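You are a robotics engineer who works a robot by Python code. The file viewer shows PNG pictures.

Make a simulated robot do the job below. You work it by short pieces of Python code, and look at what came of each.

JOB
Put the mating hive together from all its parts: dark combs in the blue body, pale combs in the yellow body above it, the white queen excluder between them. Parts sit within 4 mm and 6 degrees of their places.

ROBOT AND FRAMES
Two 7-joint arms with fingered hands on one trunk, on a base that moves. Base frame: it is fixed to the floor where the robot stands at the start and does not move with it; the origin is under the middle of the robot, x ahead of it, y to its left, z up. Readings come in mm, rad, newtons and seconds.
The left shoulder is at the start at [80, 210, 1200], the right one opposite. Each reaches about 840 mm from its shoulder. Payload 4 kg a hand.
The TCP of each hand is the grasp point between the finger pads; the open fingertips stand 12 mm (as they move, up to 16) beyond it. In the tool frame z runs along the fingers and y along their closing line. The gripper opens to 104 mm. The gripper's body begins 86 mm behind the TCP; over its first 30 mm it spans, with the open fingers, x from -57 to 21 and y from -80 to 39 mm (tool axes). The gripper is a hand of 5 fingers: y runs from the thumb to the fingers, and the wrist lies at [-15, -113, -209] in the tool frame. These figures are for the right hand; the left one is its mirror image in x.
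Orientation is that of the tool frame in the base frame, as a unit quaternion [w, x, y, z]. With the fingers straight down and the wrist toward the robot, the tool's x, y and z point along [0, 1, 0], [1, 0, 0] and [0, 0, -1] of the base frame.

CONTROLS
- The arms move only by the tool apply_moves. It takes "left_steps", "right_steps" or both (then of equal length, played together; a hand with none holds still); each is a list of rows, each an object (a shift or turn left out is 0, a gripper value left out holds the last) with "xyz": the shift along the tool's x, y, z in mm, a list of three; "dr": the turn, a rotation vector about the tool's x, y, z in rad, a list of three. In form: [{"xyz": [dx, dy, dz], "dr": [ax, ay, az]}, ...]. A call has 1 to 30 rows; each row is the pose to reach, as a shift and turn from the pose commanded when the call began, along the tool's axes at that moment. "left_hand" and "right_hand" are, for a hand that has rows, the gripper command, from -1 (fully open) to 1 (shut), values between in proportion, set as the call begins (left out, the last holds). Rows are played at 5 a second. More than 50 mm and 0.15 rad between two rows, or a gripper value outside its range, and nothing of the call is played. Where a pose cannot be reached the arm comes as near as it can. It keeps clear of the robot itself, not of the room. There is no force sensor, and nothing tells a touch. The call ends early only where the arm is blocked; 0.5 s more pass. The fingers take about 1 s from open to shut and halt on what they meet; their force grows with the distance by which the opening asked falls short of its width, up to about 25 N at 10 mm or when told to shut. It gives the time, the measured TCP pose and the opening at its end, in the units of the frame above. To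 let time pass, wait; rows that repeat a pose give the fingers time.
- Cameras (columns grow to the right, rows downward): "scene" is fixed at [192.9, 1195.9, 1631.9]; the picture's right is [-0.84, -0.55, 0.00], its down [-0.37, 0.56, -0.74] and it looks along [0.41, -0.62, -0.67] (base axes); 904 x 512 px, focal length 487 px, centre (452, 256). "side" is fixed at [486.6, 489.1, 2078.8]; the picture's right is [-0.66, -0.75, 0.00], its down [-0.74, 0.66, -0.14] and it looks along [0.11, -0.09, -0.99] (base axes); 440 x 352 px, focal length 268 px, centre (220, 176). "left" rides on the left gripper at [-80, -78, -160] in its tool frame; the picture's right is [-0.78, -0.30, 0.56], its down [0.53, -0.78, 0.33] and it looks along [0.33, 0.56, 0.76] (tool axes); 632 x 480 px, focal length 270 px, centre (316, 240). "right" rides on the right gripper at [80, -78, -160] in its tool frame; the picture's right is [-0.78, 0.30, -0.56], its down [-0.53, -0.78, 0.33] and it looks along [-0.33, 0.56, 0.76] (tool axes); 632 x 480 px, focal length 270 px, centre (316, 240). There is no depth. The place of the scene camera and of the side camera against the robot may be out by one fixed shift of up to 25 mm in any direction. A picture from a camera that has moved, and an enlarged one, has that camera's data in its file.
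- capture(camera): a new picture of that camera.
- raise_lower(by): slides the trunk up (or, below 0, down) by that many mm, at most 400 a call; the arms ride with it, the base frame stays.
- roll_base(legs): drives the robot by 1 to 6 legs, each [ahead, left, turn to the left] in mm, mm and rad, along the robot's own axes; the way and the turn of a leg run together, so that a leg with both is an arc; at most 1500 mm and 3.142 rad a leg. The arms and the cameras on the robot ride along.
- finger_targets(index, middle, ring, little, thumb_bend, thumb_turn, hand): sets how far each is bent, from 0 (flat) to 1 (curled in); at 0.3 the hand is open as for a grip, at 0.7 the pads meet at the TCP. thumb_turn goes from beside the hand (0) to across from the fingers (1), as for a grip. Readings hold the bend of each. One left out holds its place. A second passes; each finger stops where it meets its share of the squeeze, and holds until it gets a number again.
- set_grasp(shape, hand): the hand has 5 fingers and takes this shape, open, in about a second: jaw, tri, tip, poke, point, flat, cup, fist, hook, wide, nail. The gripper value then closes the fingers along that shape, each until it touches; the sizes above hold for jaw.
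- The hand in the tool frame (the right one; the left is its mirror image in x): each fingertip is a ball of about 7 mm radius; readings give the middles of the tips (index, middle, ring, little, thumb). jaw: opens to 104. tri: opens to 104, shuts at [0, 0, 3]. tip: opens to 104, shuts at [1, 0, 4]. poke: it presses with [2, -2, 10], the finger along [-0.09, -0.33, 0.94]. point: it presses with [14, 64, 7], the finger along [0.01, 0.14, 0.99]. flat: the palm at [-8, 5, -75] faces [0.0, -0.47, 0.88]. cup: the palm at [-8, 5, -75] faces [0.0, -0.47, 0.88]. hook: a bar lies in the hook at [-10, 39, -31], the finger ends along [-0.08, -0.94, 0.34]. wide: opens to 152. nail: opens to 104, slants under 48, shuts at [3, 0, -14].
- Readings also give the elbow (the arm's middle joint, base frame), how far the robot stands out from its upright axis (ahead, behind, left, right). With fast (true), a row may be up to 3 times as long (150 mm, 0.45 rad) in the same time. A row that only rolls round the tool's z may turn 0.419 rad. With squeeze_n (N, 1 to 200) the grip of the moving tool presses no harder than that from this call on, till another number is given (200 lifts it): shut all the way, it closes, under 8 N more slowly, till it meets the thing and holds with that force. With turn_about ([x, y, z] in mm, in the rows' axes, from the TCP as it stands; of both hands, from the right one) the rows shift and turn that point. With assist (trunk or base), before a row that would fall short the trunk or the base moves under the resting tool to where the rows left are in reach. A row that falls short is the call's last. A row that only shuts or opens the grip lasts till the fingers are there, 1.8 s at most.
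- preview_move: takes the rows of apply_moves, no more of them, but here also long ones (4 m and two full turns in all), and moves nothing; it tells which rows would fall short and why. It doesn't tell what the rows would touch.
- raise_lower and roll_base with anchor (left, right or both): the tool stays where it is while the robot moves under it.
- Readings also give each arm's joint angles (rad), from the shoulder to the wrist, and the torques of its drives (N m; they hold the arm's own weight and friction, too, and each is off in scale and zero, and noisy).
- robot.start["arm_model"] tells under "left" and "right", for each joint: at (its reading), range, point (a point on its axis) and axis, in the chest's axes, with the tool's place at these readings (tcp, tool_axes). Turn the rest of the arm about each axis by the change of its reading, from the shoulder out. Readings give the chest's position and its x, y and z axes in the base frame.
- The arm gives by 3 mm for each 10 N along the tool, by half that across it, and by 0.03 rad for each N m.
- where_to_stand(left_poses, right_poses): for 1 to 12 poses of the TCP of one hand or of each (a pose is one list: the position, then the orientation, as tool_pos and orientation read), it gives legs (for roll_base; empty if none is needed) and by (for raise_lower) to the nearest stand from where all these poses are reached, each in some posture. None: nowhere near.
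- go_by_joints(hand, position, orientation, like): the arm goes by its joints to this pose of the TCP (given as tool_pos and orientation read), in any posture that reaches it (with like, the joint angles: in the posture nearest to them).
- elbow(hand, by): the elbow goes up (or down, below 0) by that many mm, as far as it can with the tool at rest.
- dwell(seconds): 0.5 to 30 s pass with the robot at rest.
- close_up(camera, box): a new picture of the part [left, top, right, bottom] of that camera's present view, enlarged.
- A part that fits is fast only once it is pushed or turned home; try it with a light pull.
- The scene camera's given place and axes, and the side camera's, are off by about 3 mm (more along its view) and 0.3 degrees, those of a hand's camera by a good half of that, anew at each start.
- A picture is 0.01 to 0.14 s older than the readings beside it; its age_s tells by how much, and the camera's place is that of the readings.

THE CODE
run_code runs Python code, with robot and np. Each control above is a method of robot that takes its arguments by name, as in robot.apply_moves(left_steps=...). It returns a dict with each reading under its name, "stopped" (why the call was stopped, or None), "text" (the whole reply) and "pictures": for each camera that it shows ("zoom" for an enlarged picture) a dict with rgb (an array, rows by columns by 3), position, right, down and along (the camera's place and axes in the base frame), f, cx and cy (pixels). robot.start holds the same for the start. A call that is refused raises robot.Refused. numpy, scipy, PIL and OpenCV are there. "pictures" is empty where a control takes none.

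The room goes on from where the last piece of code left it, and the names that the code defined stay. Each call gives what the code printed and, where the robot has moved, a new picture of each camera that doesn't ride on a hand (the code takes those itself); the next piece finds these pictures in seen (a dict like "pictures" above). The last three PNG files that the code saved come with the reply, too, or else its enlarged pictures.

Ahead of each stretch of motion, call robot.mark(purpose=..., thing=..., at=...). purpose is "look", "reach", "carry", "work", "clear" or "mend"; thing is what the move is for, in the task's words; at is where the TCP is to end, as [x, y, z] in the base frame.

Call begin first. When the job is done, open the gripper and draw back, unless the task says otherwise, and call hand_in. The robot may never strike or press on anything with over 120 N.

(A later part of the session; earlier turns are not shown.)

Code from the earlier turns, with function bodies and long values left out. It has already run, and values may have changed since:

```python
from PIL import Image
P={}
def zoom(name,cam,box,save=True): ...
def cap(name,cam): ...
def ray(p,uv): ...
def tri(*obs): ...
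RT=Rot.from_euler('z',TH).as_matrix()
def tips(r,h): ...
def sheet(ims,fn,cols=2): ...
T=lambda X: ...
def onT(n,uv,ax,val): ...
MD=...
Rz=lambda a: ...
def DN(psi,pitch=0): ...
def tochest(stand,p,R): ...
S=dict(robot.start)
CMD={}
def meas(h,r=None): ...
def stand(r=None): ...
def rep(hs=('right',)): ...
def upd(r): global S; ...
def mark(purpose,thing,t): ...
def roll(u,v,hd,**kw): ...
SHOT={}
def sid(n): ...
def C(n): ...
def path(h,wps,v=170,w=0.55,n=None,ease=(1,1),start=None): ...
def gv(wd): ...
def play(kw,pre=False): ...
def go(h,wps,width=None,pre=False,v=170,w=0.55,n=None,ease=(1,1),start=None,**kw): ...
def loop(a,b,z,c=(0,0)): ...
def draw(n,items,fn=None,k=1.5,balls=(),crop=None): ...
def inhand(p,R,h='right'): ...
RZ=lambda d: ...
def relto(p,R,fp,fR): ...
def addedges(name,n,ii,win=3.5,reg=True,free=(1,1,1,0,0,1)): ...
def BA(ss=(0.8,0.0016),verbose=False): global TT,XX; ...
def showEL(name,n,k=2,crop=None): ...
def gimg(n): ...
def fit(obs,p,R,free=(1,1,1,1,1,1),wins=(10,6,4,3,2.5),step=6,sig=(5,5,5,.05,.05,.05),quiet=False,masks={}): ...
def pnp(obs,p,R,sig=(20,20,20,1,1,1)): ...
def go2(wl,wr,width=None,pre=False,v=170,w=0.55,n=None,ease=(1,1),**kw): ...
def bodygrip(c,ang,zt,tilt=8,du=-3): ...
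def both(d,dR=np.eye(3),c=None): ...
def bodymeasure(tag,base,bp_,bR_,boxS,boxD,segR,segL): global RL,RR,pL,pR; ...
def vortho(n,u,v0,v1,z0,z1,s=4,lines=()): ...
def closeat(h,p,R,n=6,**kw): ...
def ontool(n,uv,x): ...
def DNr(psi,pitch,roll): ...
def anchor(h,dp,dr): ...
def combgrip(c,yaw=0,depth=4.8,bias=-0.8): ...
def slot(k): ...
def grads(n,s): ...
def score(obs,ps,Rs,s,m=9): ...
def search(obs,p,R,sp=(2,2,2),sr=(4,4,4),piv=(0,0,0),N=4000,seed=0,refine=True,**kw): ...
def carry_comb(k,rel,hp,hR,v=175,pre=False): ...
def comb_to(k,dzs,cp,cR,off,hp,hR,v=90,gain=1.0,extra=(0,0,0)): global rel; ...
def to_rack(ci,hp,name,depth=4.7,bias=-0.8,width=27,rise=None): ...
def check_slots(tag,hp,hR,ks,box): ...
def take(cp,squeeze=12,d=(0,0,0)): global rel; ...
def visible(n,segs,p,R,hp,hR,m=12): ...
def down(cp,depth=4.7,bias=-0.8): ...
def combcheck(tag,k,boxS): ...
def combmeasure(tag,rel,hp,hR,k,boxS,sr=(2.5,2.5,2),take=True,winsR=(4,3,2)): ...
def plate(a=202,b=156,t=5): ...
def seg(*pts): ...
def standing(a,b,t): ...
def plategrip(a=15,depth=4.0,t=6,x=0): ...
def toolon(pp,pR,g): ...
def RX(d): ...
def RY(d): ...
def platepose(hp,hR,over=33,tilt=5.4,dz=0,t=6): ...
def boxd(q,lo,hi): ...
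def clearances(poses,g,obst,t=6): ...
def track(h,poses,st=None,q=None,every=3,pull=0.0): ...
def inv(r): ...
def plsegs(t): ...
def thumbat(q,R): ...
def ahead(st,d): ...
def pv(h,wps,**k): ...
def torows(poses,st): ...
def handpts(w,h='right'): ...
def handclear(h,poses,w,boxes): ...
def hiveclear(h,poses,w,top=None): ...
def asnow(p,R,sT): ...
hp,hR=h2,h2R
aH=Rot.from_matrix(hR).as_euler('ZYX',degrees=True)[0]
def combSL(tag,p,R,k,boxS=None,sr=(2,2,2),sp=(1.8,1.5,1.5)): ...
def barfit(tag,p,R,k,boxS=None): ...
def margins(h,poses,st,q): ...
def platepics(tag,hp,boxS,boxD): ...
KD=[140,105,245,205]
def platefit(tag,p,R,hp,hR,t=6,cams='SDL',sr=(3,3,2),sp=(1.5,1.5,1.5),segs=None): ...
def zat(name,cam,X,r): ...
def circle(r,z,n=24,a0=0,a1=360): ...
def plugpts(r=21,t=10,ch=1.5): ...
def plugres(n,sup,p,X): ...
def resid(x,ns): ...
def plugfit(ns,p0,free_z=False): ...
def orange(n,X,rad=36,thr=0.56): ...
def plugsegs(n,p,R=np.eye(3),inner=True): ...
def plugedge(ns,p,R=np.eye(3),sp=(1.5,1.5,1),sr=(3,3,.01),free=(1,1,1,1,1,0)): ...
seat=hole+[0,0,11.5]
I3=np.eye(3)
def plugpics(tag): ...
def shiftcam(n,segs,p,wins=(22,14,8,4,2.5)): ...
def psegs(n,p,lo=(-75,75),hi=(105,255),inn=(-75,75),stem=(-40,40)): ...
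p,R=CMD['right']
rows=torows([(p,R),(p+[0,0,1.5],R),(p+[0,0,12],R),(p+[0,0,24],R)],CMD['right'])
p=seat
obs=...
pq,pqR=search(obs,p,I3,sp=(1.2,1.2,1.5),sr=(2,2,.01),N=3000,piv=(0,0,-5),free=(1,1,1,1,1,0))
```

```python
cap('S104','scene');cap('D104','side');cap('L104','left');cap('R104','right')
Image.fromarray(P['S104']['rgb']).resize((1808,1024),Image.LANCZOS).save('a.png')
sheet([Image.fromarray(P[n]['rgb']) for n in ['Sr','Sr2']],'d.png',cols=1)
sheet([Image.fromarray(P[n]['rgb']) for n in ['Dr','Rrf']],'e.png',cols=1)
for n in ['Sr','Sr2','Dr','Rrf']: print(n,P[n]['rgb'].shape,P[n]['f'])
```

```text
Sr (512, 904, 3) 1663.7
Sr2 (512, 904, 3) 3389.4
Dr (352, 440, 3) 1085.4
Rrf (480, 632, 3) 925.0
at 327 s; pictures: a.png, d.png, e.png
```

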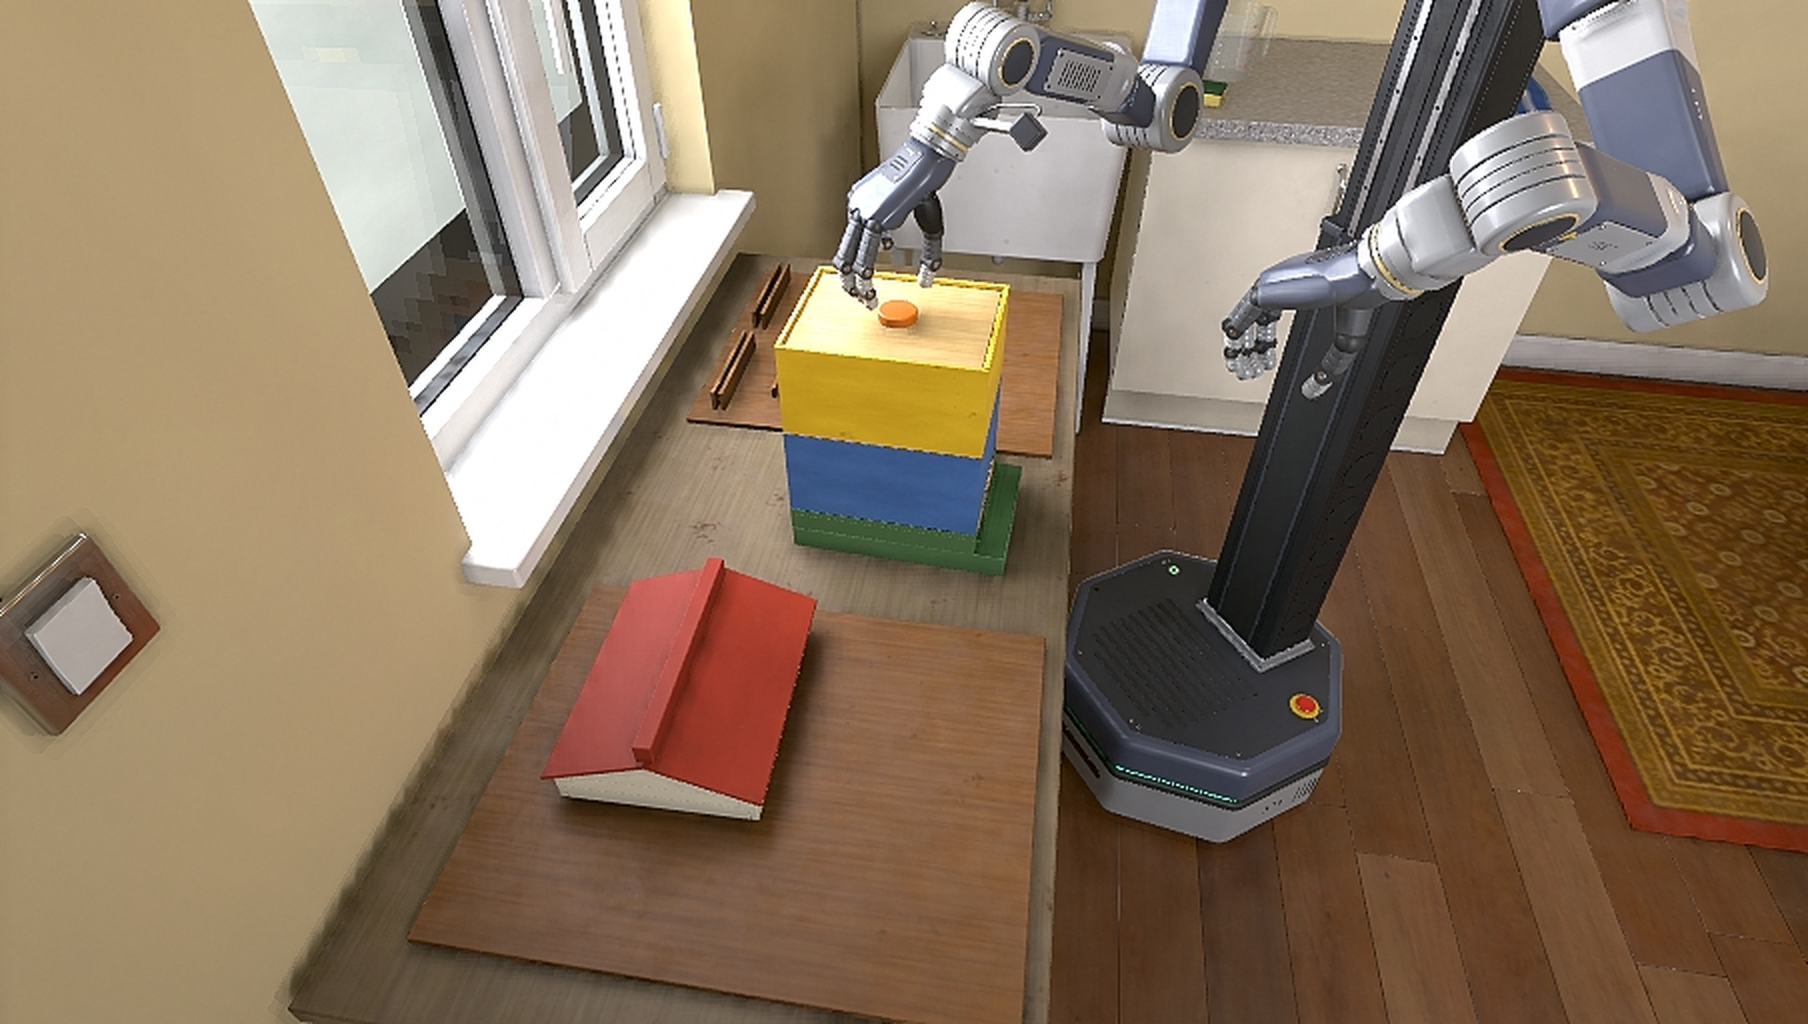

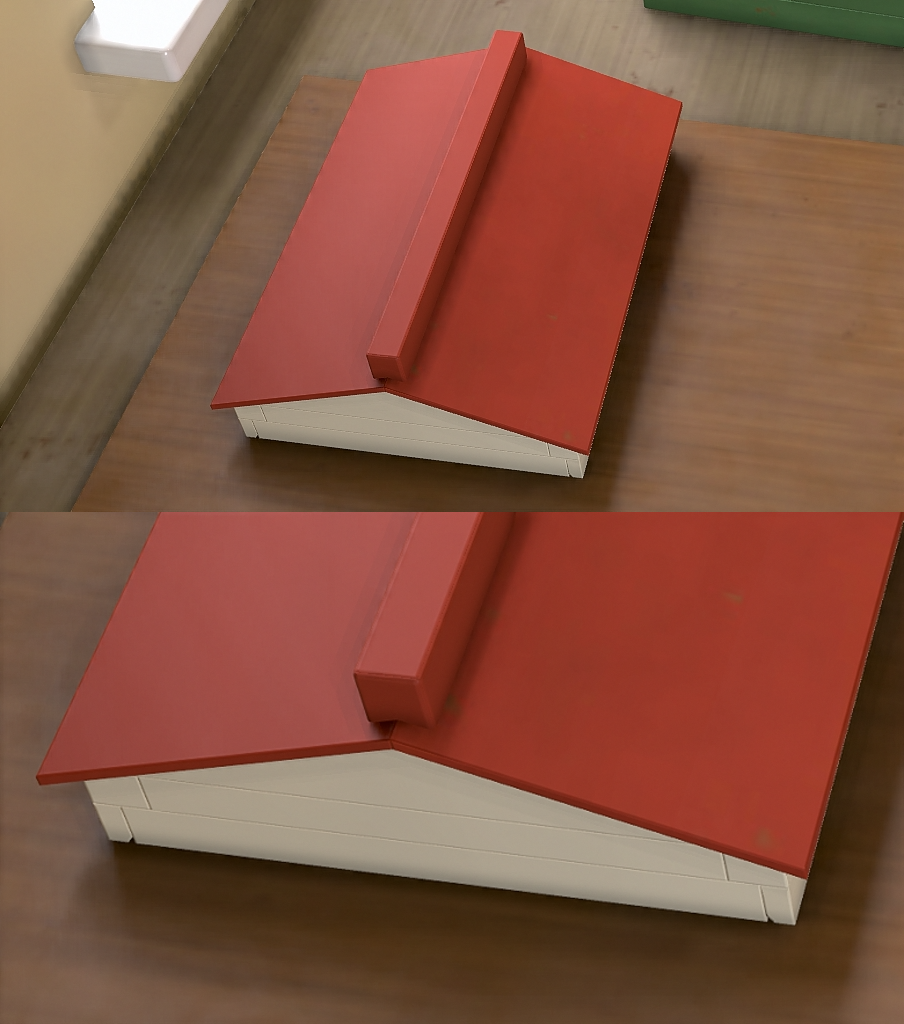

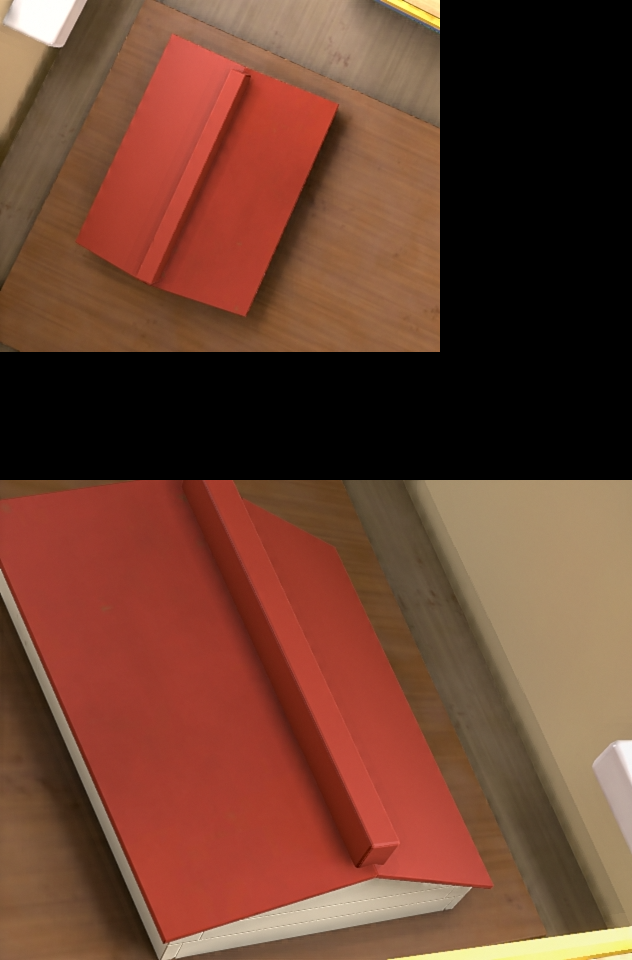

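```python
a=onT('Sr2',(108,328),2,828.3);b=onT('Sr2',(795,412),2,828.3);print('skirt bottom corners',a,b,np.linalg.norm(a-b),np.degrees(np.arctan2(*(a-b)[[1,0]])))
def onplane(n,uv,p0,nr):
    o,d=ray(C(n),uv);o=RT.T@o;d=RT.T@d
    return o+d*((np.array(p0)-o)@nr)/(d@nr)
ex=(a-b)/np.linalg.norm(a-b);ey=np.cross([0,0,1],ex);m=(a+b)/2
for nm,uv in dict(L1=(92,290),R1=(802,377),L1i=(121,294),R1i=(761,374),L0i=(129,326),R0i=(767,403),ch=(134,331),L2i=(149,297),L2t=(138,265),R2i=(724,367),R2t=(722,341),apex=(392,237),Lt=(85,270)).items():
    X=onplane('Sr2',uv,a,ey);print(nm,np.round([(X-m)@ex,X[2]-828.3],1))
for nm,o in dict(eaveFarL=[('Sr',(211,404)),('Dr',(77,243))],eaveNearL=[('Sr',(588,452)),('Dr',(246,316)),('Rrf',(-10,22))][:2],eaveNearR=[('Sr',(683,101)),('Dr',(338,104)),('Rrf',(163,458))],eaveFarR=[('Sr',(367,70)),('Dr',(173,35)),('Rrf',(492,405))]).items():
    X,e=tri(*[(C(n),uv) for n,uv in o]);print(nm,T(X),e)
```

```text
skirt bottom corners [1068.4  563.1  828.3] [880.  558.2 828.3] 188.46371003458475 1.4898409860936057
L1 [94.1 18.6]
R1 [-97.9  18.2]
L1i [86.1 18.4]
R1i [-86.9  17.2]
L0i [87.7  2.4]
R0i [-87.    2.9]
ch [86.9  0.1]
L2i [78.4 18.6]
L2t [77.7 33.9]
R2i [-77.2  18.5]
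R2t [-78.1  31.2]
apex [ 4.  62.1]
Lt [93.6 28.3]
eaveFarL [1074.4  569.   867.6] [0.9, 0.9]
eaveNearL [871.8 563.7 865.2] [0.2, 0.2]
eaveNearR [877.4 318.5 868.2] [0.6, 0.9, 0.5]
eaveFarR [1081.   323.6  867.2] [0.4, 0.7, 0.4]
at 327 s; pictures: none, as the robot has not moved
```

```python
rp=np.array([976.15,443.7,828.3]);rR=RZ(91.45)
def loc(n,uv,xl): 
    X=onplane(n,uv,rp+rR[:,0]*xl,rR[:,0]);return np.round((X-rp)@rR,1)
for nm,uv in dict(apexTop=(392,226),apexBot=(392,237),eL=(37,263),eLb=(41,272),eR=(809,358),eRb=(805,367)).items(): print(nm,loc('Sr2',uv,122.8))
for nm,uv in dict(rTL=(355,160),rTR=(419,166),rBL=(370,208),rBR=(432,214)).items(): print(nm,loc('Sr2',uv,117),loc('Sr2',uv,115))
for nm,uv in dict(apexTop=(378,393),rTL=(372,366),rTR=(399,361),rBL=(358,387),rBR=(386,383)).items(): print(nm,loc('Rrf',uv,-122.8 if 'apex' in nm else -117),loc('Rrf',uv,-115))
def ROOFm(Lp=122.8,we=101.6,ze=39.,za=72.,Lr=117.,wr=9.,zr=93.5,Ls=117.,ws=94.):
    d={}
    d['eaveP']=seg((-Lp,we,ze),(Lp,we,ze));d['eaveM']=seg((-Lp,-we,ze),(Lp,-we,ze))
    d['gabP']=seg((Lp,we,ze),(Lp,0,za),(Lp,-we,ze));d['gabM']=seg((-Lp,we,ze),(-Lp,0,za),(-Lp,-we,ze))
    d['ridge']=loop(2*Lr,2*wr,zr)
    d['skP']=seg((-Ls,ws,0),(Ls,ws,0));d['skM']=seg((-Ls,-ws,0),(Ls,-ws,0));d['seP']=seg((Ls,-ws,0),(Ls,ws,0));d['seM']=seg((-Ls,-ws,0),(-Ls,ws,0))
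    return d
RM=ROOFm();al=sum(RM.values(),[])
sheet([draw(n,[(al,rp,rR)],k=1) for n in ['Sr','Sr2','Dr','Rrf']],'a.png')
```

```text
apexTop [122.8  -0.3  77. ]
apexBot [122.8  -1.2  71.9]
eL [ 122.8 -102.6   38.9]
eLb [ 122.8 -102.6   34.7]
eR [122.8 102.1  38.3]
eRb [122.8 100.6  33.7]
rTL [117.   -8.3  95.4] [115.   -9.6  92.2]
rTR [117.    8.1  96.1] [115.    6.9  92.9]
rBL [117.   -8.4  74.5] [115.   -9.8  71.2]
rBR [117.    7.7  75.1] [115.    6.5  71.8]
apexTop [-122.8   -1.2   76.9] [-115.   -12.4   61. ]
rTL [-117.     8.1   95.2] [-115.     5.4   91.4]
rTR [-117.    -7.1   97.1] [-115.    -9.9   93.3]
rBL [-117.     7.2   75. ] [-115.     4.5   71. ]
rBR [-117.    -9.7   75.2] [-115.   -12.6   71.3]
at 327 s; pictures: a.png
```

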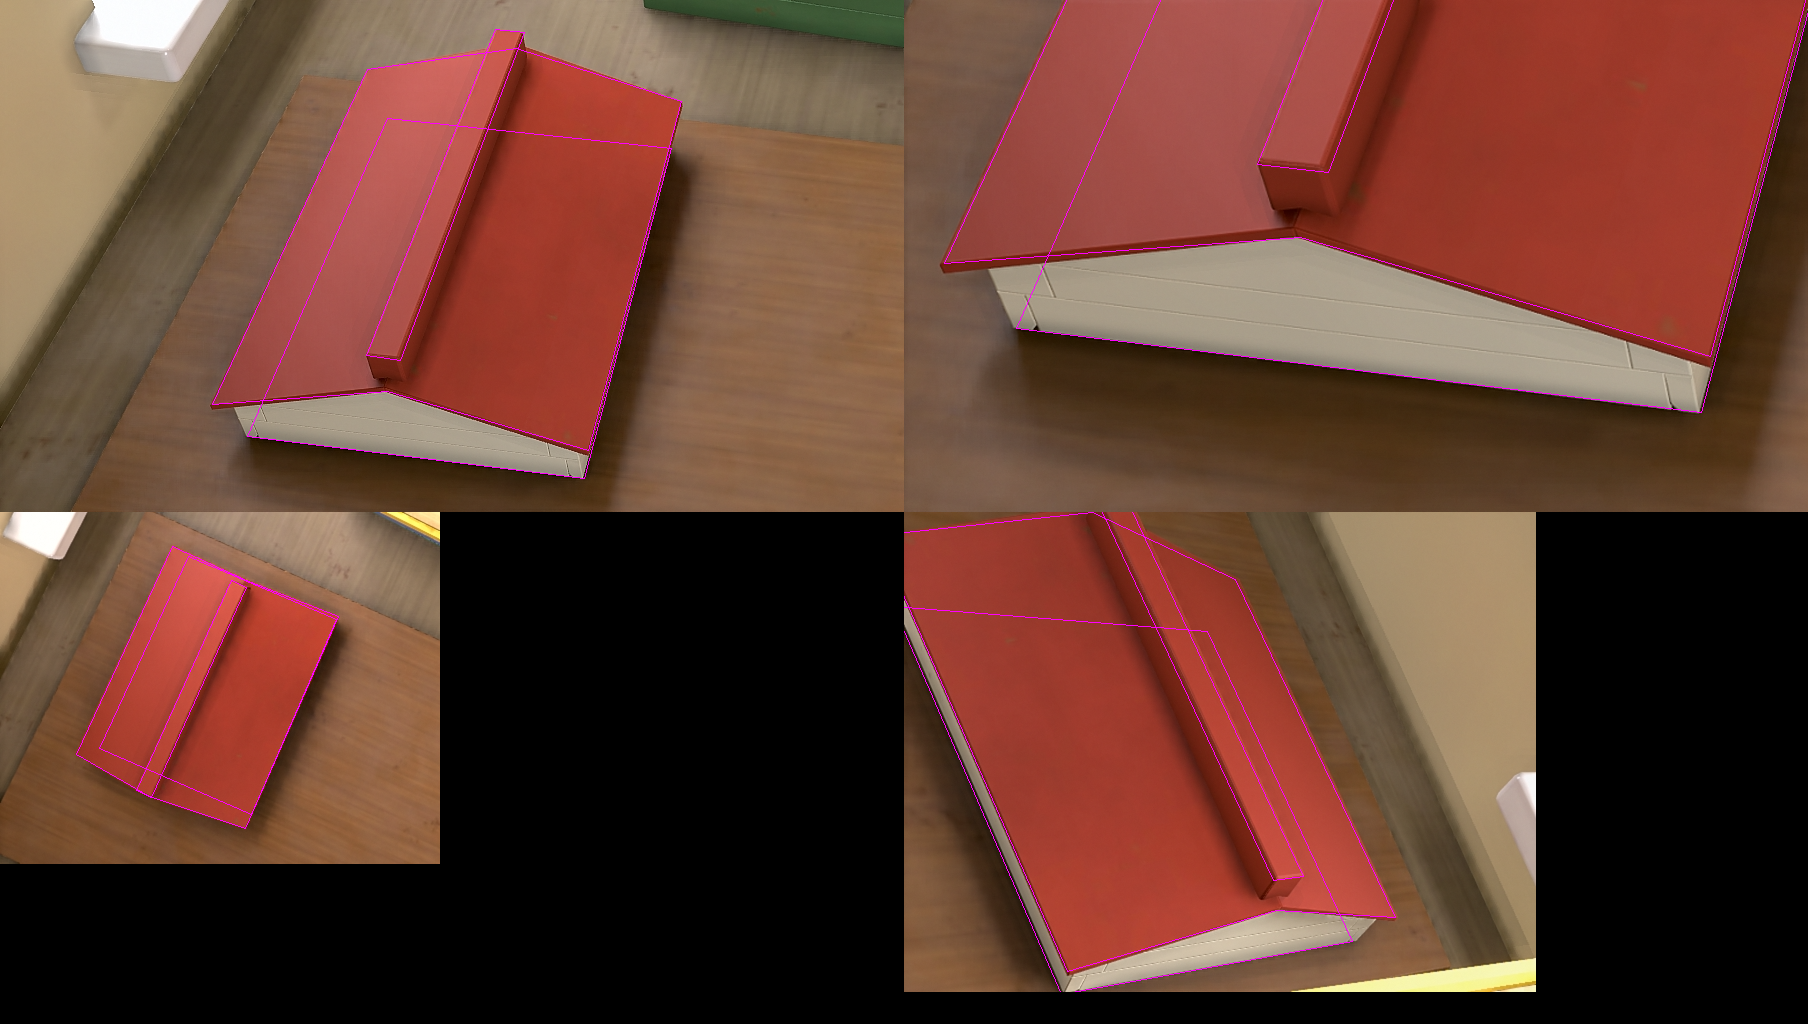

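```python
RM=ROOFm(we=102.3,ze=38.6,za=77.,wr=8.2,zr=96.);al=sum(RM.values(),[])
top=RM['eaveP']+RM['eaveM']+RM['gabP']+RM['gabM']+RM['ridge']
rp,rR=fit({'Sr':top+RM['seP'],'Dr':top},rp,rR,free=(1,1,0,0,0,1),wins=(4,3,2))
tp,tR=meas('right');print(np.round((tips(S,'right')@RT-tp)@tR,1))
print(MD['left']['rng'].T, MD['left']['at'])
print(hp,aH)
pk=np.array([rp[0],rp[1],917.]);pl=np.array([hp[0],hp[1],1169.])
def plan():
    return [(pk+[-20,0,120],DN(1.45)),(pk,DN(1.45)),(pk+[-3,-2,60],DN(0)),(pk+[-35,-25,200],DN(-25)),(pk+[-75,-80,300],DN(-50)),(pl+[30,110,50],DN(-78)),(pl+[0,0,40],DN(-92.5)),(pl,DN(-92.5))]
lo,hi=MD['left']['rng'].T
res=[]
q0=np.array(S['left_joint angles'])
for v in (150,200,250,300,350):
  for hd in (-45,-35,-25,-15,-5,5):
    for z in (1463,1400):
        st=np.array([312,v,hd,z]);
        pc,Rc=tochest(stand(),*meas('left'));p1=np.array([312,v,0])+RZ(hd)@RZ(-stand()[2])@(meas('left')[0]-[stand()[0],stand()[1],0]);R1=RZ(hd-stand()[2])@meas('left')[1]
        poses,_=path('left',plan(),n=24,start=(p1,R1),ease=(0,0))
        M=margins('left',poses,st,q0)
        m=np.minimum(M[:,:7]-lo,hi-M[:,:7]).min(0)
        res.append((round(m.min(),2),v,hd,z,round(M[:,7].max(),1),np.round(m,2).tolist()))
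res.sort(key=lambda a:(a[4]>1,-a[0]))
for r in res[:30]: print(r)
```

```text
fit p [976.3 444.  828.3] yaw,pitch,roll [91.32  0.    0.  ] d [0.1 0.3 0. ] n 633 in 0.84 med 0.41
[[  9.7  33.    3.9]
 [ -8.6  33.4   3.8]
 [-25.   -7.8 -55.2]
 [-36.3  -8.1 -61.6]
 [  0.  -34.8   2.6]]
[[-1.867 -1.152 -2.566  0.035 -2.862 -2.007 -3.002]
 [ 1.867  2.164  2.566  2.566  2.862  2.007  3.002]] [ 1.074  1.276 -0.593  1.928  1.135 -2.014  0.392]
[ 823.821  114.975 1099.013] -2.5412828907169094
(np.float64(0.38), 350, -5, 1463, np.float64(0.0), [0.65, 0.91, 1.46, 0.47, 1.51, 0.38, 1.97])
(np.float64(0.37), 300, -5, 1463, np.float64(0.0), [0.64, 0.96, 1.47, 0.53, 1.5, 0.37, 1.95])
(np.float64(0.36), 200, -5, 1463, np.float64(0.0), [0.62, 1.04, 1.48, 0.52, 1.48, 0.36, 1.9])
(np.float64(0.36), 250, -5, 1463, np.float64(0.0), [0.63, 1.0, 1.49, 0.55, 1.49, 0.36, 1.92])
(np.float64(0.35), 150, -5, 1463, np.float64(0.0), [0.61, 1.07, 1.47, 0.45, 1.46, 0.35, 1.87])
(np.float64(0.35), 350, -15, 1463, np.float64(0.0), [0.6, 0.99, 1.46, 0.79, 1.5, 0.35, 1.93])
(np.float64(0.34), 300, -15, 1463, np.float64(0.0), [0.58, 1.03, 1.48, 0.82, 1.49, 0.34, 1.91])
(np.float64(0.33), 250, -15, 1463, np.float64(0.0), [0.57, 1.08, 1.47, 0.82, 1.48, 0.33, 1.89])
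(np.float64(0.33), 350, -25, 1463, np.float64(0.0), [0.55, 1.06, 1.47, 0.9, 1.49, 0.33, 1.9])
(np.float64(0.32), 200, -15, 1463, np.float64(0.0), [0.56, 1.11, 1.46, 0.79, 1.47, 0.32, 1.86])
(np.float64(0.31), 150, -15, 1463, np.float64(0.0), [0.54, 1.14, 1.45, 0.72, 1.47, 0.31, 1.84])
(np.float64(0.31), 300, -25, 1463, np.float64(0.0), [0.5, 1.11, 1.48, 0.89, 1.48, 0.31, 1.88])
(np.float64(0.3), 250, -25, 1463, np.float64(0.0), [0.43, 1.15, 1.45, 0.9, 1.47, 0.3, 1.86])
(np.float64(0.3), 350, -35, 1463, np.float64(0.0), [0.34, 1.14, 1.49, 0.79, 1.48, 0.3, 1.87])
(np.float64(0.3), 350, -5, 1400, np.float64(0.0), [0.7, 0.79, 1.46, 0.71, 1.4, 0.3, 2.1])
(np.float64(0.29), 150, 5, 1400, np.float64(0.0), [0.71, 0.88, 1.51, 0.58, 1.37, 0.29, 2.03])
(np.float64(0.29), 200, -25, 1463, np.float64(0.0), [0.38, 1.19, 1.44, 0.87, 1.47, 0.29, 1.84])
(np.float64(0.29), 200, 5, 1400, np.float64(0.0), [0.71, 0.85, 1.49, 0.62, 1.38, 0.29, 2.05])
(np.float64(0.29), 250, 5, 1400, np.float64(0.0), [0.71, 0.81, 1.48, 0.61, 1.38, 0.29, 2.06])
(np.float64(0.29), 300, -5, 1400, np.float64(0.0), [0.69, 0.84, 1.47, 0.81, 1.39, 0.29, 2.08])
(np.float64(0.29), 300, 5, 1400, np.float64(0.0), [0.71, 0.77, 1.47, 0.53, 1.38, 0.29, 2.07])
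(np.float64(0.28), 150, -25, 1463, np.float64(0.0), [0.34, 1.22, 1.43, 0.79, 1.46, 0.28, 1.81])
(np.float64(0.28), 250, -5, 1400, np.float64(0.0), [0.67, 0.88, 1.48, 0.83, 1.39, 0.28, 2.05])
(np.float64(0.28), 350, 5, 1400, np.float64(0.0), [0.7, 0.7, 1.46, 0.35, 1.38, 0.28, 2.08])
(np.float64(0.27), 200, -5, 1400, np.float64(0.0), [0.66, 0.91, 1.5, 0.81, 1.38, 0.27, 2.03])
(np.float64(0.27), 200, 5, 1463, np.float64(0.0), [0.66, 0.96, 1.49, 0.27, 1.44, 0.37, 1.92])
(np.float64(0.27), 350, -15, 1400, np.float64(0.0), [0.65, 0.86, 1.45, 0.93, 1.39, 0.27, 2.06])
(np.float64(0.26), 150, -5, 1400, np.float64(0.0), [0.65, 0.94, 1.52, 0.75, 1.37, 0.26, 2.0])
(np.float64(0.26), 300, -15, 1400, np.float64(0.0), [0.63, 0.91, 1.47, 0.96, 1.38, 0.26, 2.04])
(np.float64(0.25), 250, -15, 1400, np.float64(0.0), [0.62, 0.94, 1.48, 0.97, 1.37, 0.25, 2.02])
at 327 s; pictures: none, as the robot has not moved
```

```python
sT=np.array([310,170,-12,1463.])
s=stand()
def chestpose(a,b,z,psi,s): return RZ(s[2])@[a,b,0]+[s[0],s[1],z],DN(psi+s[2])
wr=[(np.array([812,85,1165.]),DN(44)),(np.array([800,-70,1160.]),DN(72)),chestpose(410,-280,1115,68,s)]
wl=[asnow([915,440,1100],DN(1.3),sT)]
print(wr[-1][0],wl[0][0])
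pr,_=path('right',wr,n=14);print(hiveclear('right',pr,54,top=1107))
track('right',pr);track('left',path('left',wl,n=14)[0])
go2(wl,wr,pre=True,v=200,w=0.62)
# virtual view
tp,tR=chestpose(410,-280,1115,68,sT)
cp=tp+tR@[80,-78,-160];A=tR@np.array([[-0.78,0.30,-0.56],[-0.53,-0.78,0.33],[-0.33,0.56,0.76]]).T
for X in [hp+hR@[a,b,c] for a in (-117,117) for b in (-94,94) for c in (-18,30)]:
    d=(X-cp)@A;print(np.round([316+270*d[0]/d[2],240+270*d[1]/d[2]]),end=' ')
```

```text
[ 812.749 -217.066 1115.   ] [ 529.191  402.715 1100.   ]
[23, 44, 44, 44, 43, 47, 60, 78, 96, 114, 133, 153, 169, 176]
0 [ 820.  108. 1144.] [-0.53, 0.71, 0.24, 1.26, -0.28, -1.32, 0.17] m 0.69 e 0.0 [ 572. -187. 1223.]
3 [ 805.   33. 1164.] [-0.44, 0.55, 0.28, 1.6, -0.04, -1.5, -0.19] m 0.51 e 0.0 [ 566. -227. 1198.]
6 [ 800.  -57. 1161.] [-0.27, 0.42, 0.36, 1.8, 0.25, -1.67, -0.6] m 0.33 e 0.0 [ 562. -267. 1181.]
9 [ 803. -139. 1147.] [-0.06, 0.38, 0.44, 1.8, 0.48, -1.89, -1.05] m 0.11 e 0.0 [ 570. -287. 1178.]
12 [ 811. -209. 1119.] [0.45, 0.37, 0.08, 1.67, 0.68, -2.01, -1.37] m 0.0 e 0.0 [ 589. -336. 1176.]
13 [ 813. -217. 1115.] [0.55, 0.37, -0.02, 1.64, 0.72, -2.01, -1.4] m 0.0 e 0.0 [ 592. -347. 1177.]
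0 [ 464.  271. 1164.] [1.33, 0.83, -1.09, 1.58, 1.42, -1.74, -1.2] m 0.27 e 0.0 [ 165.  183. 1254.]
3 [ 480.  304. 1148.] [1.35, 0.76, -1.07, 1.58, 1.25, -1.56, -0.96] m 0.45 e 0.0 [ 166.  168. 1240.]
6 [ 497.  336. 1132.] [1.34, 0.7, -1.07, 1.59, 1.04, -1.39, -0.66] m 0.53 e 0.0 [ 174.  156. 1228.]
9 [ 513.  369. 1116.] [1.27, 0.65, -1.06, 1.57, 0.77, -1.25, -0.28] m 0.59 e 0.0 [ 188.  151. 1220.]
12 [ 527.  399. 1102.] [1.15, 0.64, -1.03, 1.5, 0.48, -1.19, 0.12] m 0.72 e 0.0 [ 210.  155. 1218.]
13 [ 529.  403. 1100.] [1.13, 0.64, -1.02, 1.49, 0.45, -1.19, 0.18] m 0.74 e 0.0 [ 213.  157. 1218.]
rows 15
every row is in reach
left fingertips at the last pose, as now bent (base frame): [[327.0, 605.0, 1096.0], [311.0, 611.0, 1096.0], [296.0, 616.0, 1100.0], [282.0, 622.0, 1112.0], [308.0, 562.0, 1097.0]]
right fingertips at the last pose, as now bent (base frame): [[802.0, 159.0, 1110.0], [816.0, 171.0, 1110.0], [854.0, 149.0, 1169.0], [863.0, 154.0, 1176.0], [851.0, 111.0, 1111.0]]
[296. 102.] [320.  67.] [278.  -8.] [296. -48.] [420. 150.] [447. 132.] [393.  65.] [414.  42.]
at 327 s; pictures: scene, side
```

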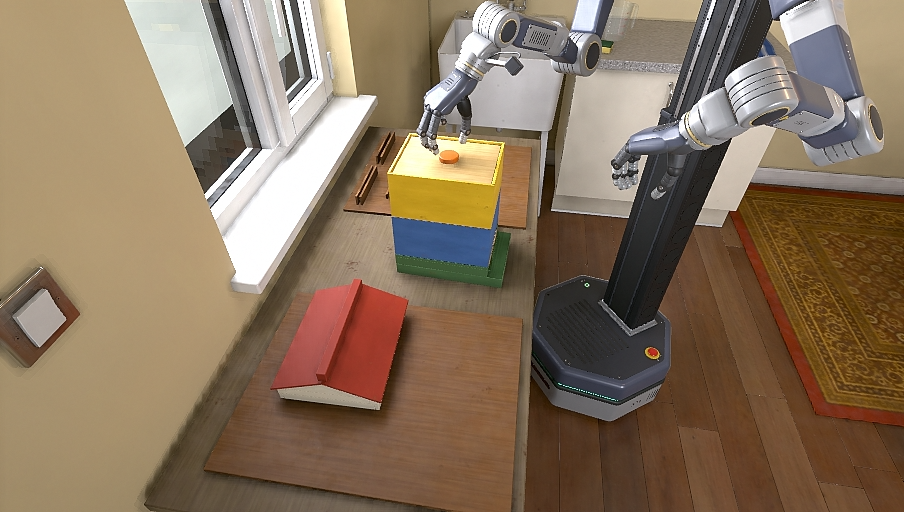

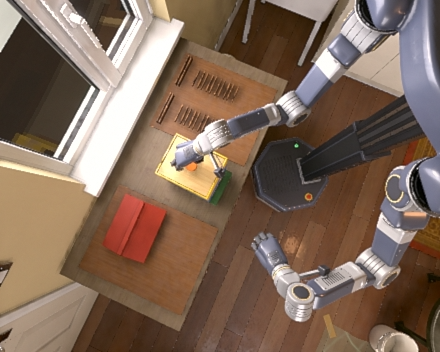

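```python
def chestpose(a,b,z,psi,s,pitch=0): return RZ(s[2])@[a,b,0]+[s[0],s[1],z],DN(psi+s[2],pitch)
wr=[(np.array([812,85,1165.]),DN(43,-2)),(np.array([808,-60,1162.]),DN(66,-12)),chestpose(440,-260,1135,52,s,-20)]
pr,_=path('right',wr,n=14);print(hiveclear('right',pr,54,top=1107))
track('right',pr)
tp,tR=chestpose(440,-260,1135,52,sT,-20);print(tp)
cp=tp+tR@[80,-78,-160];A=tR@np.array([[-0.78,0.30,-0.56],[-0.53,-0.78,0.33],[-0.33,0.56,0.76]]).T
for X in [hp+hR@[a,b,c] for a in (-117,117) for b in (-94,94) for c in (-18,30)]:
    d=(X-cp)@A;print(np.round([316+270*d[0]/d[2],240+270*d[1]/d[2]]),end=' ')
# clearance during the roll
def rollposes(s,sT,n=12):
    th=np.radians(sT[2]-s[2]);d=Rz(-np.radians(s[2]))@[sT[0]-s[0],sT[1]-s[1],0];c=1/np.tan(th/2);leg=np.array([th/2*(c*d[0]+d[1]),th/2*(-d[0]+c*d[1])])
    out=[]
    for f in np.linspace(0.001,1,n):
        a=th*f;V=np.array([[np.sin(a),-(1-np.cos(a))],[1-np.cos(a),np.sin(a)]])/th
        x=RZ(s[2])[:2,:2]@V@leg+s[:2];out.append(np.r_[x,s[2]+np.degrees(a),s[3]])
    return out
rs_=rollposes(s,sT);print(np.round(rs_)[::3])
print(hiveclear('right',[chestpose(440,-260,1135,52,a,-20) for a in rs_],54,top=1107))
```

```text
[22, 41, 44, 43, 48, 48, 55, 70, 86, 103, 122, 141, 156, 163]
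0 [ 821.  109. 1142.] [-0.53, 0.7, 0.24, 1.26, -0.29, -1.3, 0.19] m 0.7 e 0.0 [ 571. -188. 1222.]
3 [ 810.   46. 1165.] [-0.47, 0.51, 0.28, 1.62, -0.08, -1.38, -0.09] m 0.63 e 0.0 [ 557. -235. 1192.]
6 [ 808.  -31. 1163.] [-0.33, 0.31, 0.36, 1.84, 0.27, -1.41, -0.46] m 0.6 e 0.0 [ 540. -289. 1172.]
9 [ 811. -108. 1156.] [-0.11, 0.22, 0.5, 1.88, 0.67, -1.56, -0.9] m 0.44 e 0.0 [ 532. -313. 1167.]
12 [ 824. -175. 1138.] [0.11, 0.29, 0.6, 1.71, 0.86, -1.83, -1.29] m 0.18 e 0.0 [ 556. -309. 1171.]
13 [ 826. -183. 1135.] [0.14, 0.3, 0.61, 1.68, 0.87, -1.87, -1.34] m 0.14 e 0.0 [ 562. -309. 1172.]
[ 686.328 -175.8   1135.   ]
[186. 146.] [204. 108.] [129.  39.] [141.  -1.] [317. 170.] [335. 149.] [267.  99.] [281.  77.] [[ 316. -224.   35. 1463.]
 [ 282. -119.   22. 1463.]
 [ 272.   -9.    9. 1463.]
 [ 287.  100.   -3. 1463.]]
[163, 169, 173, 178, 181, 184, 186, 187, 186, 184, 182, 178]
at 327 s; pictures: none, as the robot has not moved
```

```python
wr=[(np.array([812,85,1165.]),DN(43,-2)),(np.array([808,-60,1162.]),DN(62,-13)),chestpose(440,-250,1140,43,s,-22)]
mark('clear','plug',wr[-1][0])
go2(wl,wr,v=200,w=0.62)
rep(['left','right'])
mark('reach','roof',[915,440,1100])
if not S['stopped']:
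    roll(*sT[:3])
    for h in CMD: CMD[h]=meas(h)
    rep(['left','right'])
    cap('L105','left');cap('R105','right')
    sheet([draw('L105',[(al,rp,rR)],k=1.4),draw('R105',[(loop(216.4,170.4,0),hp,hR)],k=1.4)],'a.png')
```

```text
rows 15
t 331.2 stopped None stand [ 316.3 -224.7   35.2 1464.4]
  left [ 530.   401.3 1099.8] x [-0.747  0.664  0.002] y [ 0.664  0.747 -0.002] z [-0.003 -0.001 -1.   ] w 31.2 
    q [1.134, 0.618, -1.009, 1.524, 0.426, -1.206, 0.173] elbow [ 213.8  152.  1212.4]
    meas-cmd [ 0.3  0.9 -0.6] [-0.002  0.    -0.002]
  right [ 818.6 -175.6 1140.2] x [-0.98   0.199  0.003] y [0.186 0.909 0.374] z [ 0.072  0.367 -0.927] w 53.7 
    q [0.094, 0.176, 0.628, 1.798, 0.934, -1.712, -1.222] elbow [ 526.  -319.1 1165.8]
    meas-cmd [-0.2  0.1  1.6] [-0.003 -0.     0.001]
leg [ 75.307 399.066  -0.824]
t 334.0 stopped None stand [ 312.1  171.8  -11.9 1464.2]
  left [ 907.9  436.  1101. ] x [-0.019  1.     0.   ] y [1.    0.019 0.   ] z [ 0.  0. -1.] w 31.2 
    q [1.134, 0.616, -1.009, 1.525, 0.426, -1.208, 0.173] elbow [ 514.5  502.2 1213.4]
    meas-cmd [0. 0. 0.] [0. 0. 0.]
  right [ 682.4 -167.6 1139.6] x [-0.52   0.854  0.004] y [0.793 0.48  0.375] z [ 0.318  0.198 -0.927] w 53.7 
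    q [0.096, 0.175, 0.63, 1.799, 0.935, -1.712, -1.222] elbow [ 377.4  -48.8 1167. ]
    meas-cmd [0. 0. 0.] [0. 0. 0.]
at 334 s; pictures: scene, side, a.png
```

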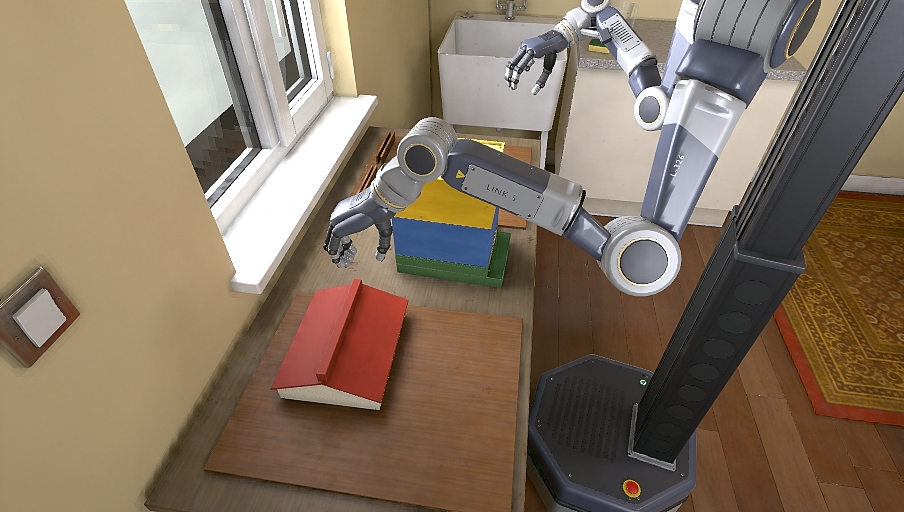

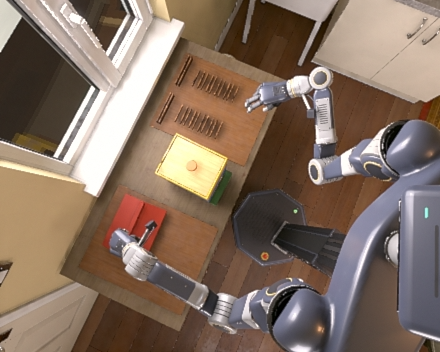

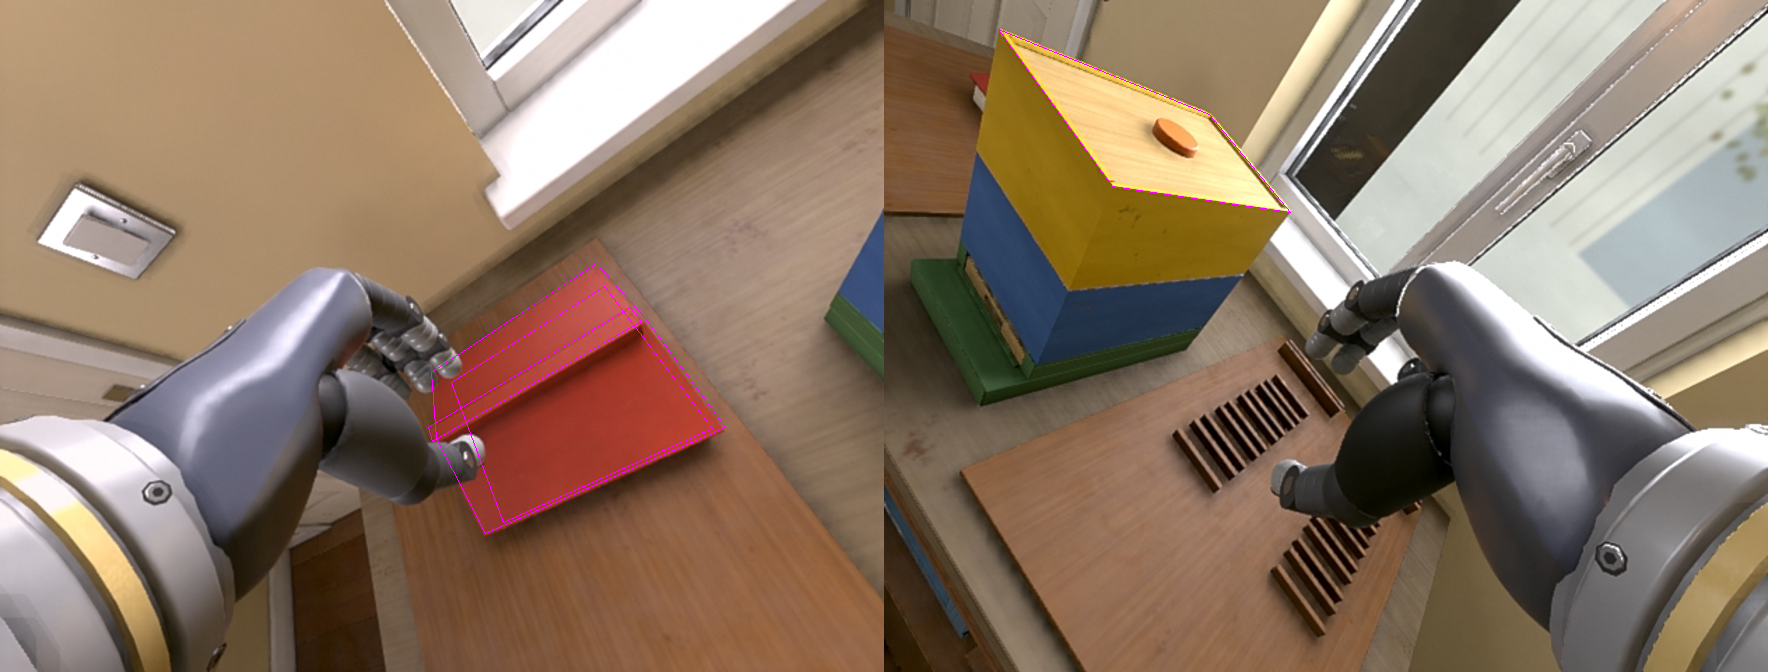

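```python
zoom('Dh105','side',KD);zoom('Rh105','right',[30,0,330,228])
fit({'L105':top},rp,rR,free=(1,1,1,0,0,1),wins=(6,4,3,2))
pk=np.array([rp[0],rp[1],918.]);gR=DN(1.32)
mark('reach','roof',pk)
upd(robot.set_grasp(shape='tri',hand='left'))
go('left',[(pk+[-10,-1,75],gR),(pk+[0,0,25],gR),(pk,gR)],width=46)
rep(['left'])
cap('L106','left');zoom('S106','scene',[255,265,435,410]);zoom('D106','side',[85,180,185,280])
tb=tips(S,'left');print(np.round((tb@RT-rp)@rR,1))
sheet([draw('L106',[(top,rp,rR)],k=1.4,balls=tb),draw('S106',[(top,rp,rR)],k=1,balls=tb)],'a.png')
fit({'L106':top},rp,rR,free=(1,1,1,0,0,1),wins=(6,4,3,2))
```

```text
fit p [972.4 445.8 829.8] yaw,pitch,roll [91.38  0.    0.  ] d [-3.9  1.7  1.5] n 124 in 0.97 med 0.23
rows 8
t 337.0 stopped None stand [ 312.2  171.9  -11.9 1463.9]
  left [975.2 443.6 919. ] x [-0.022  1.    -0.001] y [ 1.     0.022 -0.002] z [-0.002 -0.001 -1.   ] w 46.0 
    q [0.766, 0.698, -0.958, 0.66, 0.562, -0.538, 0.065] elbow [ 576.   471.2 1226.7]
    meas-cmd [0.1 2.9 0.8] [-0.002  0.003  0.003]
[[ -9.4 -29.7  87.2]
 [  8.9 -29.5  86.5]
 [ 24.9   8.6 146.7]
 [ 36.    8.3 153.1]
 [  0.1  32.   88.8]]
fit p [973.  444.6 827.7] yaw,pitch,roll [91.26  0.    0.  ] d [-3.3  0.5 -0.6] n 197 in 0.93 med 0.25
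at 337 s; pictures: scene, side, a.png
```

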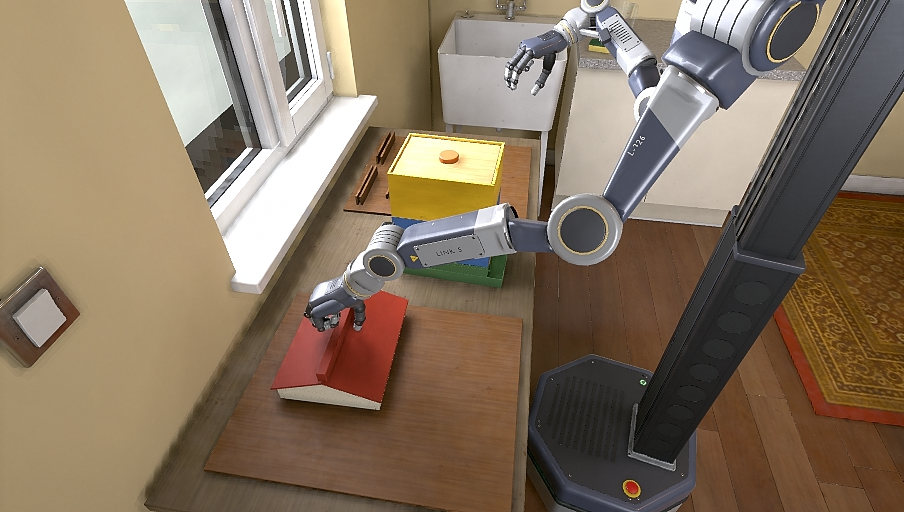

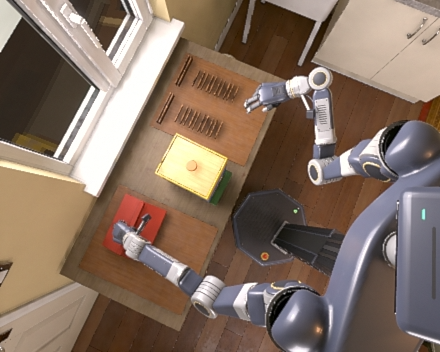

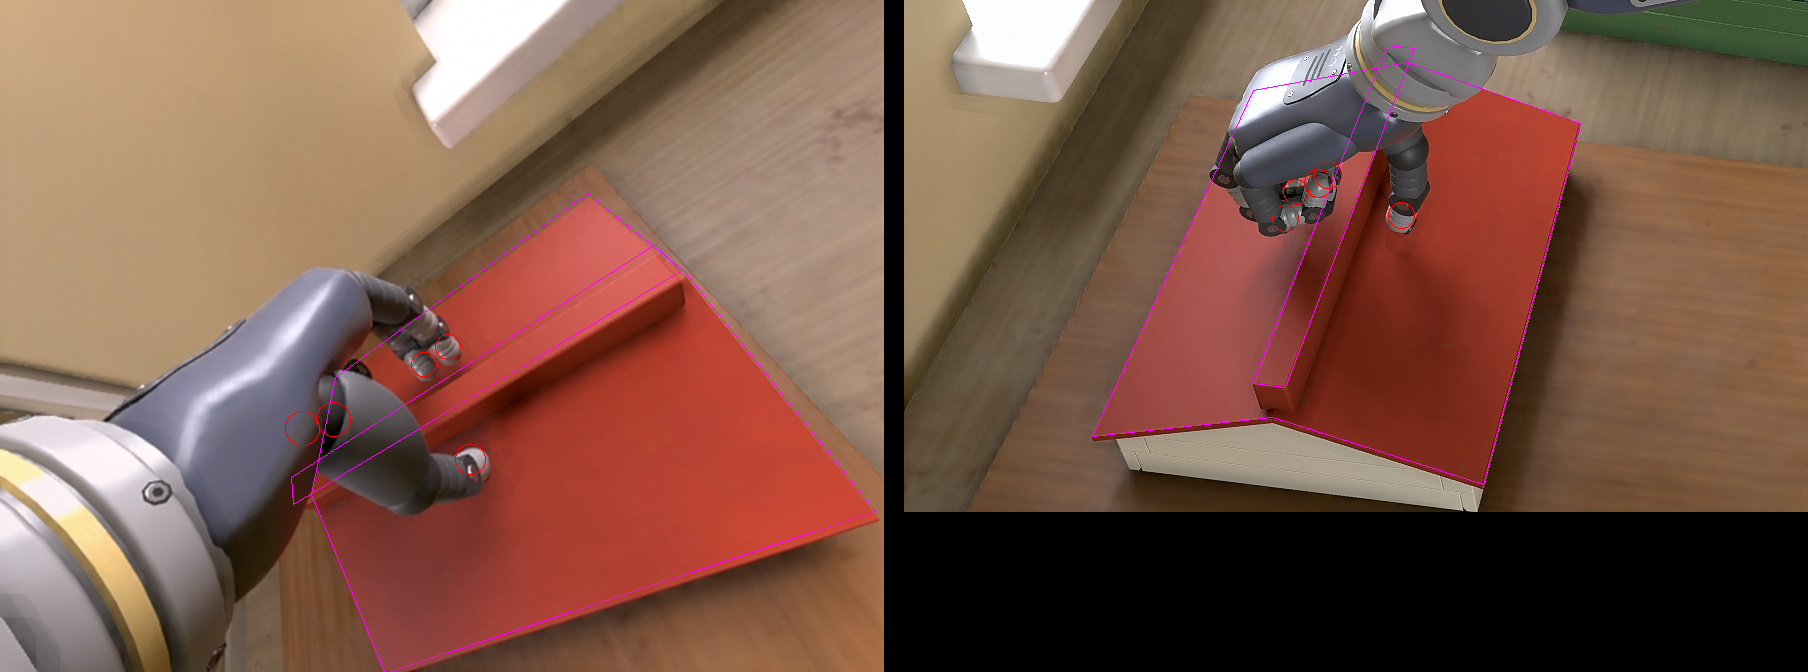

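```python
tq0=np.array(S['left_joint torques']) if 'left_joint torques' in S else None
print([k for k in S if 'left' in k])
g=np.array([973.2,444.3,917.0])
mark('reach','roof',g)
closeat('left',g,gR,n=5,squeeze_n=25)
rep(['left']);print(np.round((tips(S,'left')@RT-rp)@rR,1))
cap('L107','left')
p7,R7=fit({'L107':top},rp+[-3.3,.5,-.6],rR,wins=(6,4,3,2));rel7=inhand(p7,R7,'left');print(np.round(rel7[0],1))
sheet([draw('L107',[(top,p7,R7)],k=1.4,balls=tips(S,'left'))],'a.png',cols=1)
```

```text
['left_tool_pos', 'left_orientation', 'left_width', 'left_shape', 'left_bend', 'left_fingertips', 'left_joint angles', 'left_joint torques', 'left_elbow', "left joints allow a turn about the tool's z of", 'trunk travel left (down, up)']
t 338.5 stopped None stand [ 312.2  171.9  -11.9 1463.7]
  left [973.9 444.7 915.7] x [-0.022  1.     0.   ] y [1.    0.022 0.   ] z [ 0.  0. -1.] w 14.3 
    q [0.768, 0.695, -0.958, 0.66, 0.56, -0.532, 0.065] elbow [ 574.3  473.6 1226.3]
    meas-cmd [ 0.8  3.4 -0.5] [-0.002  0.003  0.002]
[[ -8.1 -14.5  83.6]
 [  9.6 -14.4  83.7]
 [ 26.    9.9 143.4]
 [ 37.1   9.7 149.8]
 [  0.5  17.7  85.1]]
fit p [975.7 444.6 828.8] yaw,pitch,roll [91.35 -0.13 -0.35] d [2.7 0.1 1.1] n 197 in 0.98 med 0.23
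[-0.2  1.8 86.9]
at 338 s; pictures: scene, side, a.png
```

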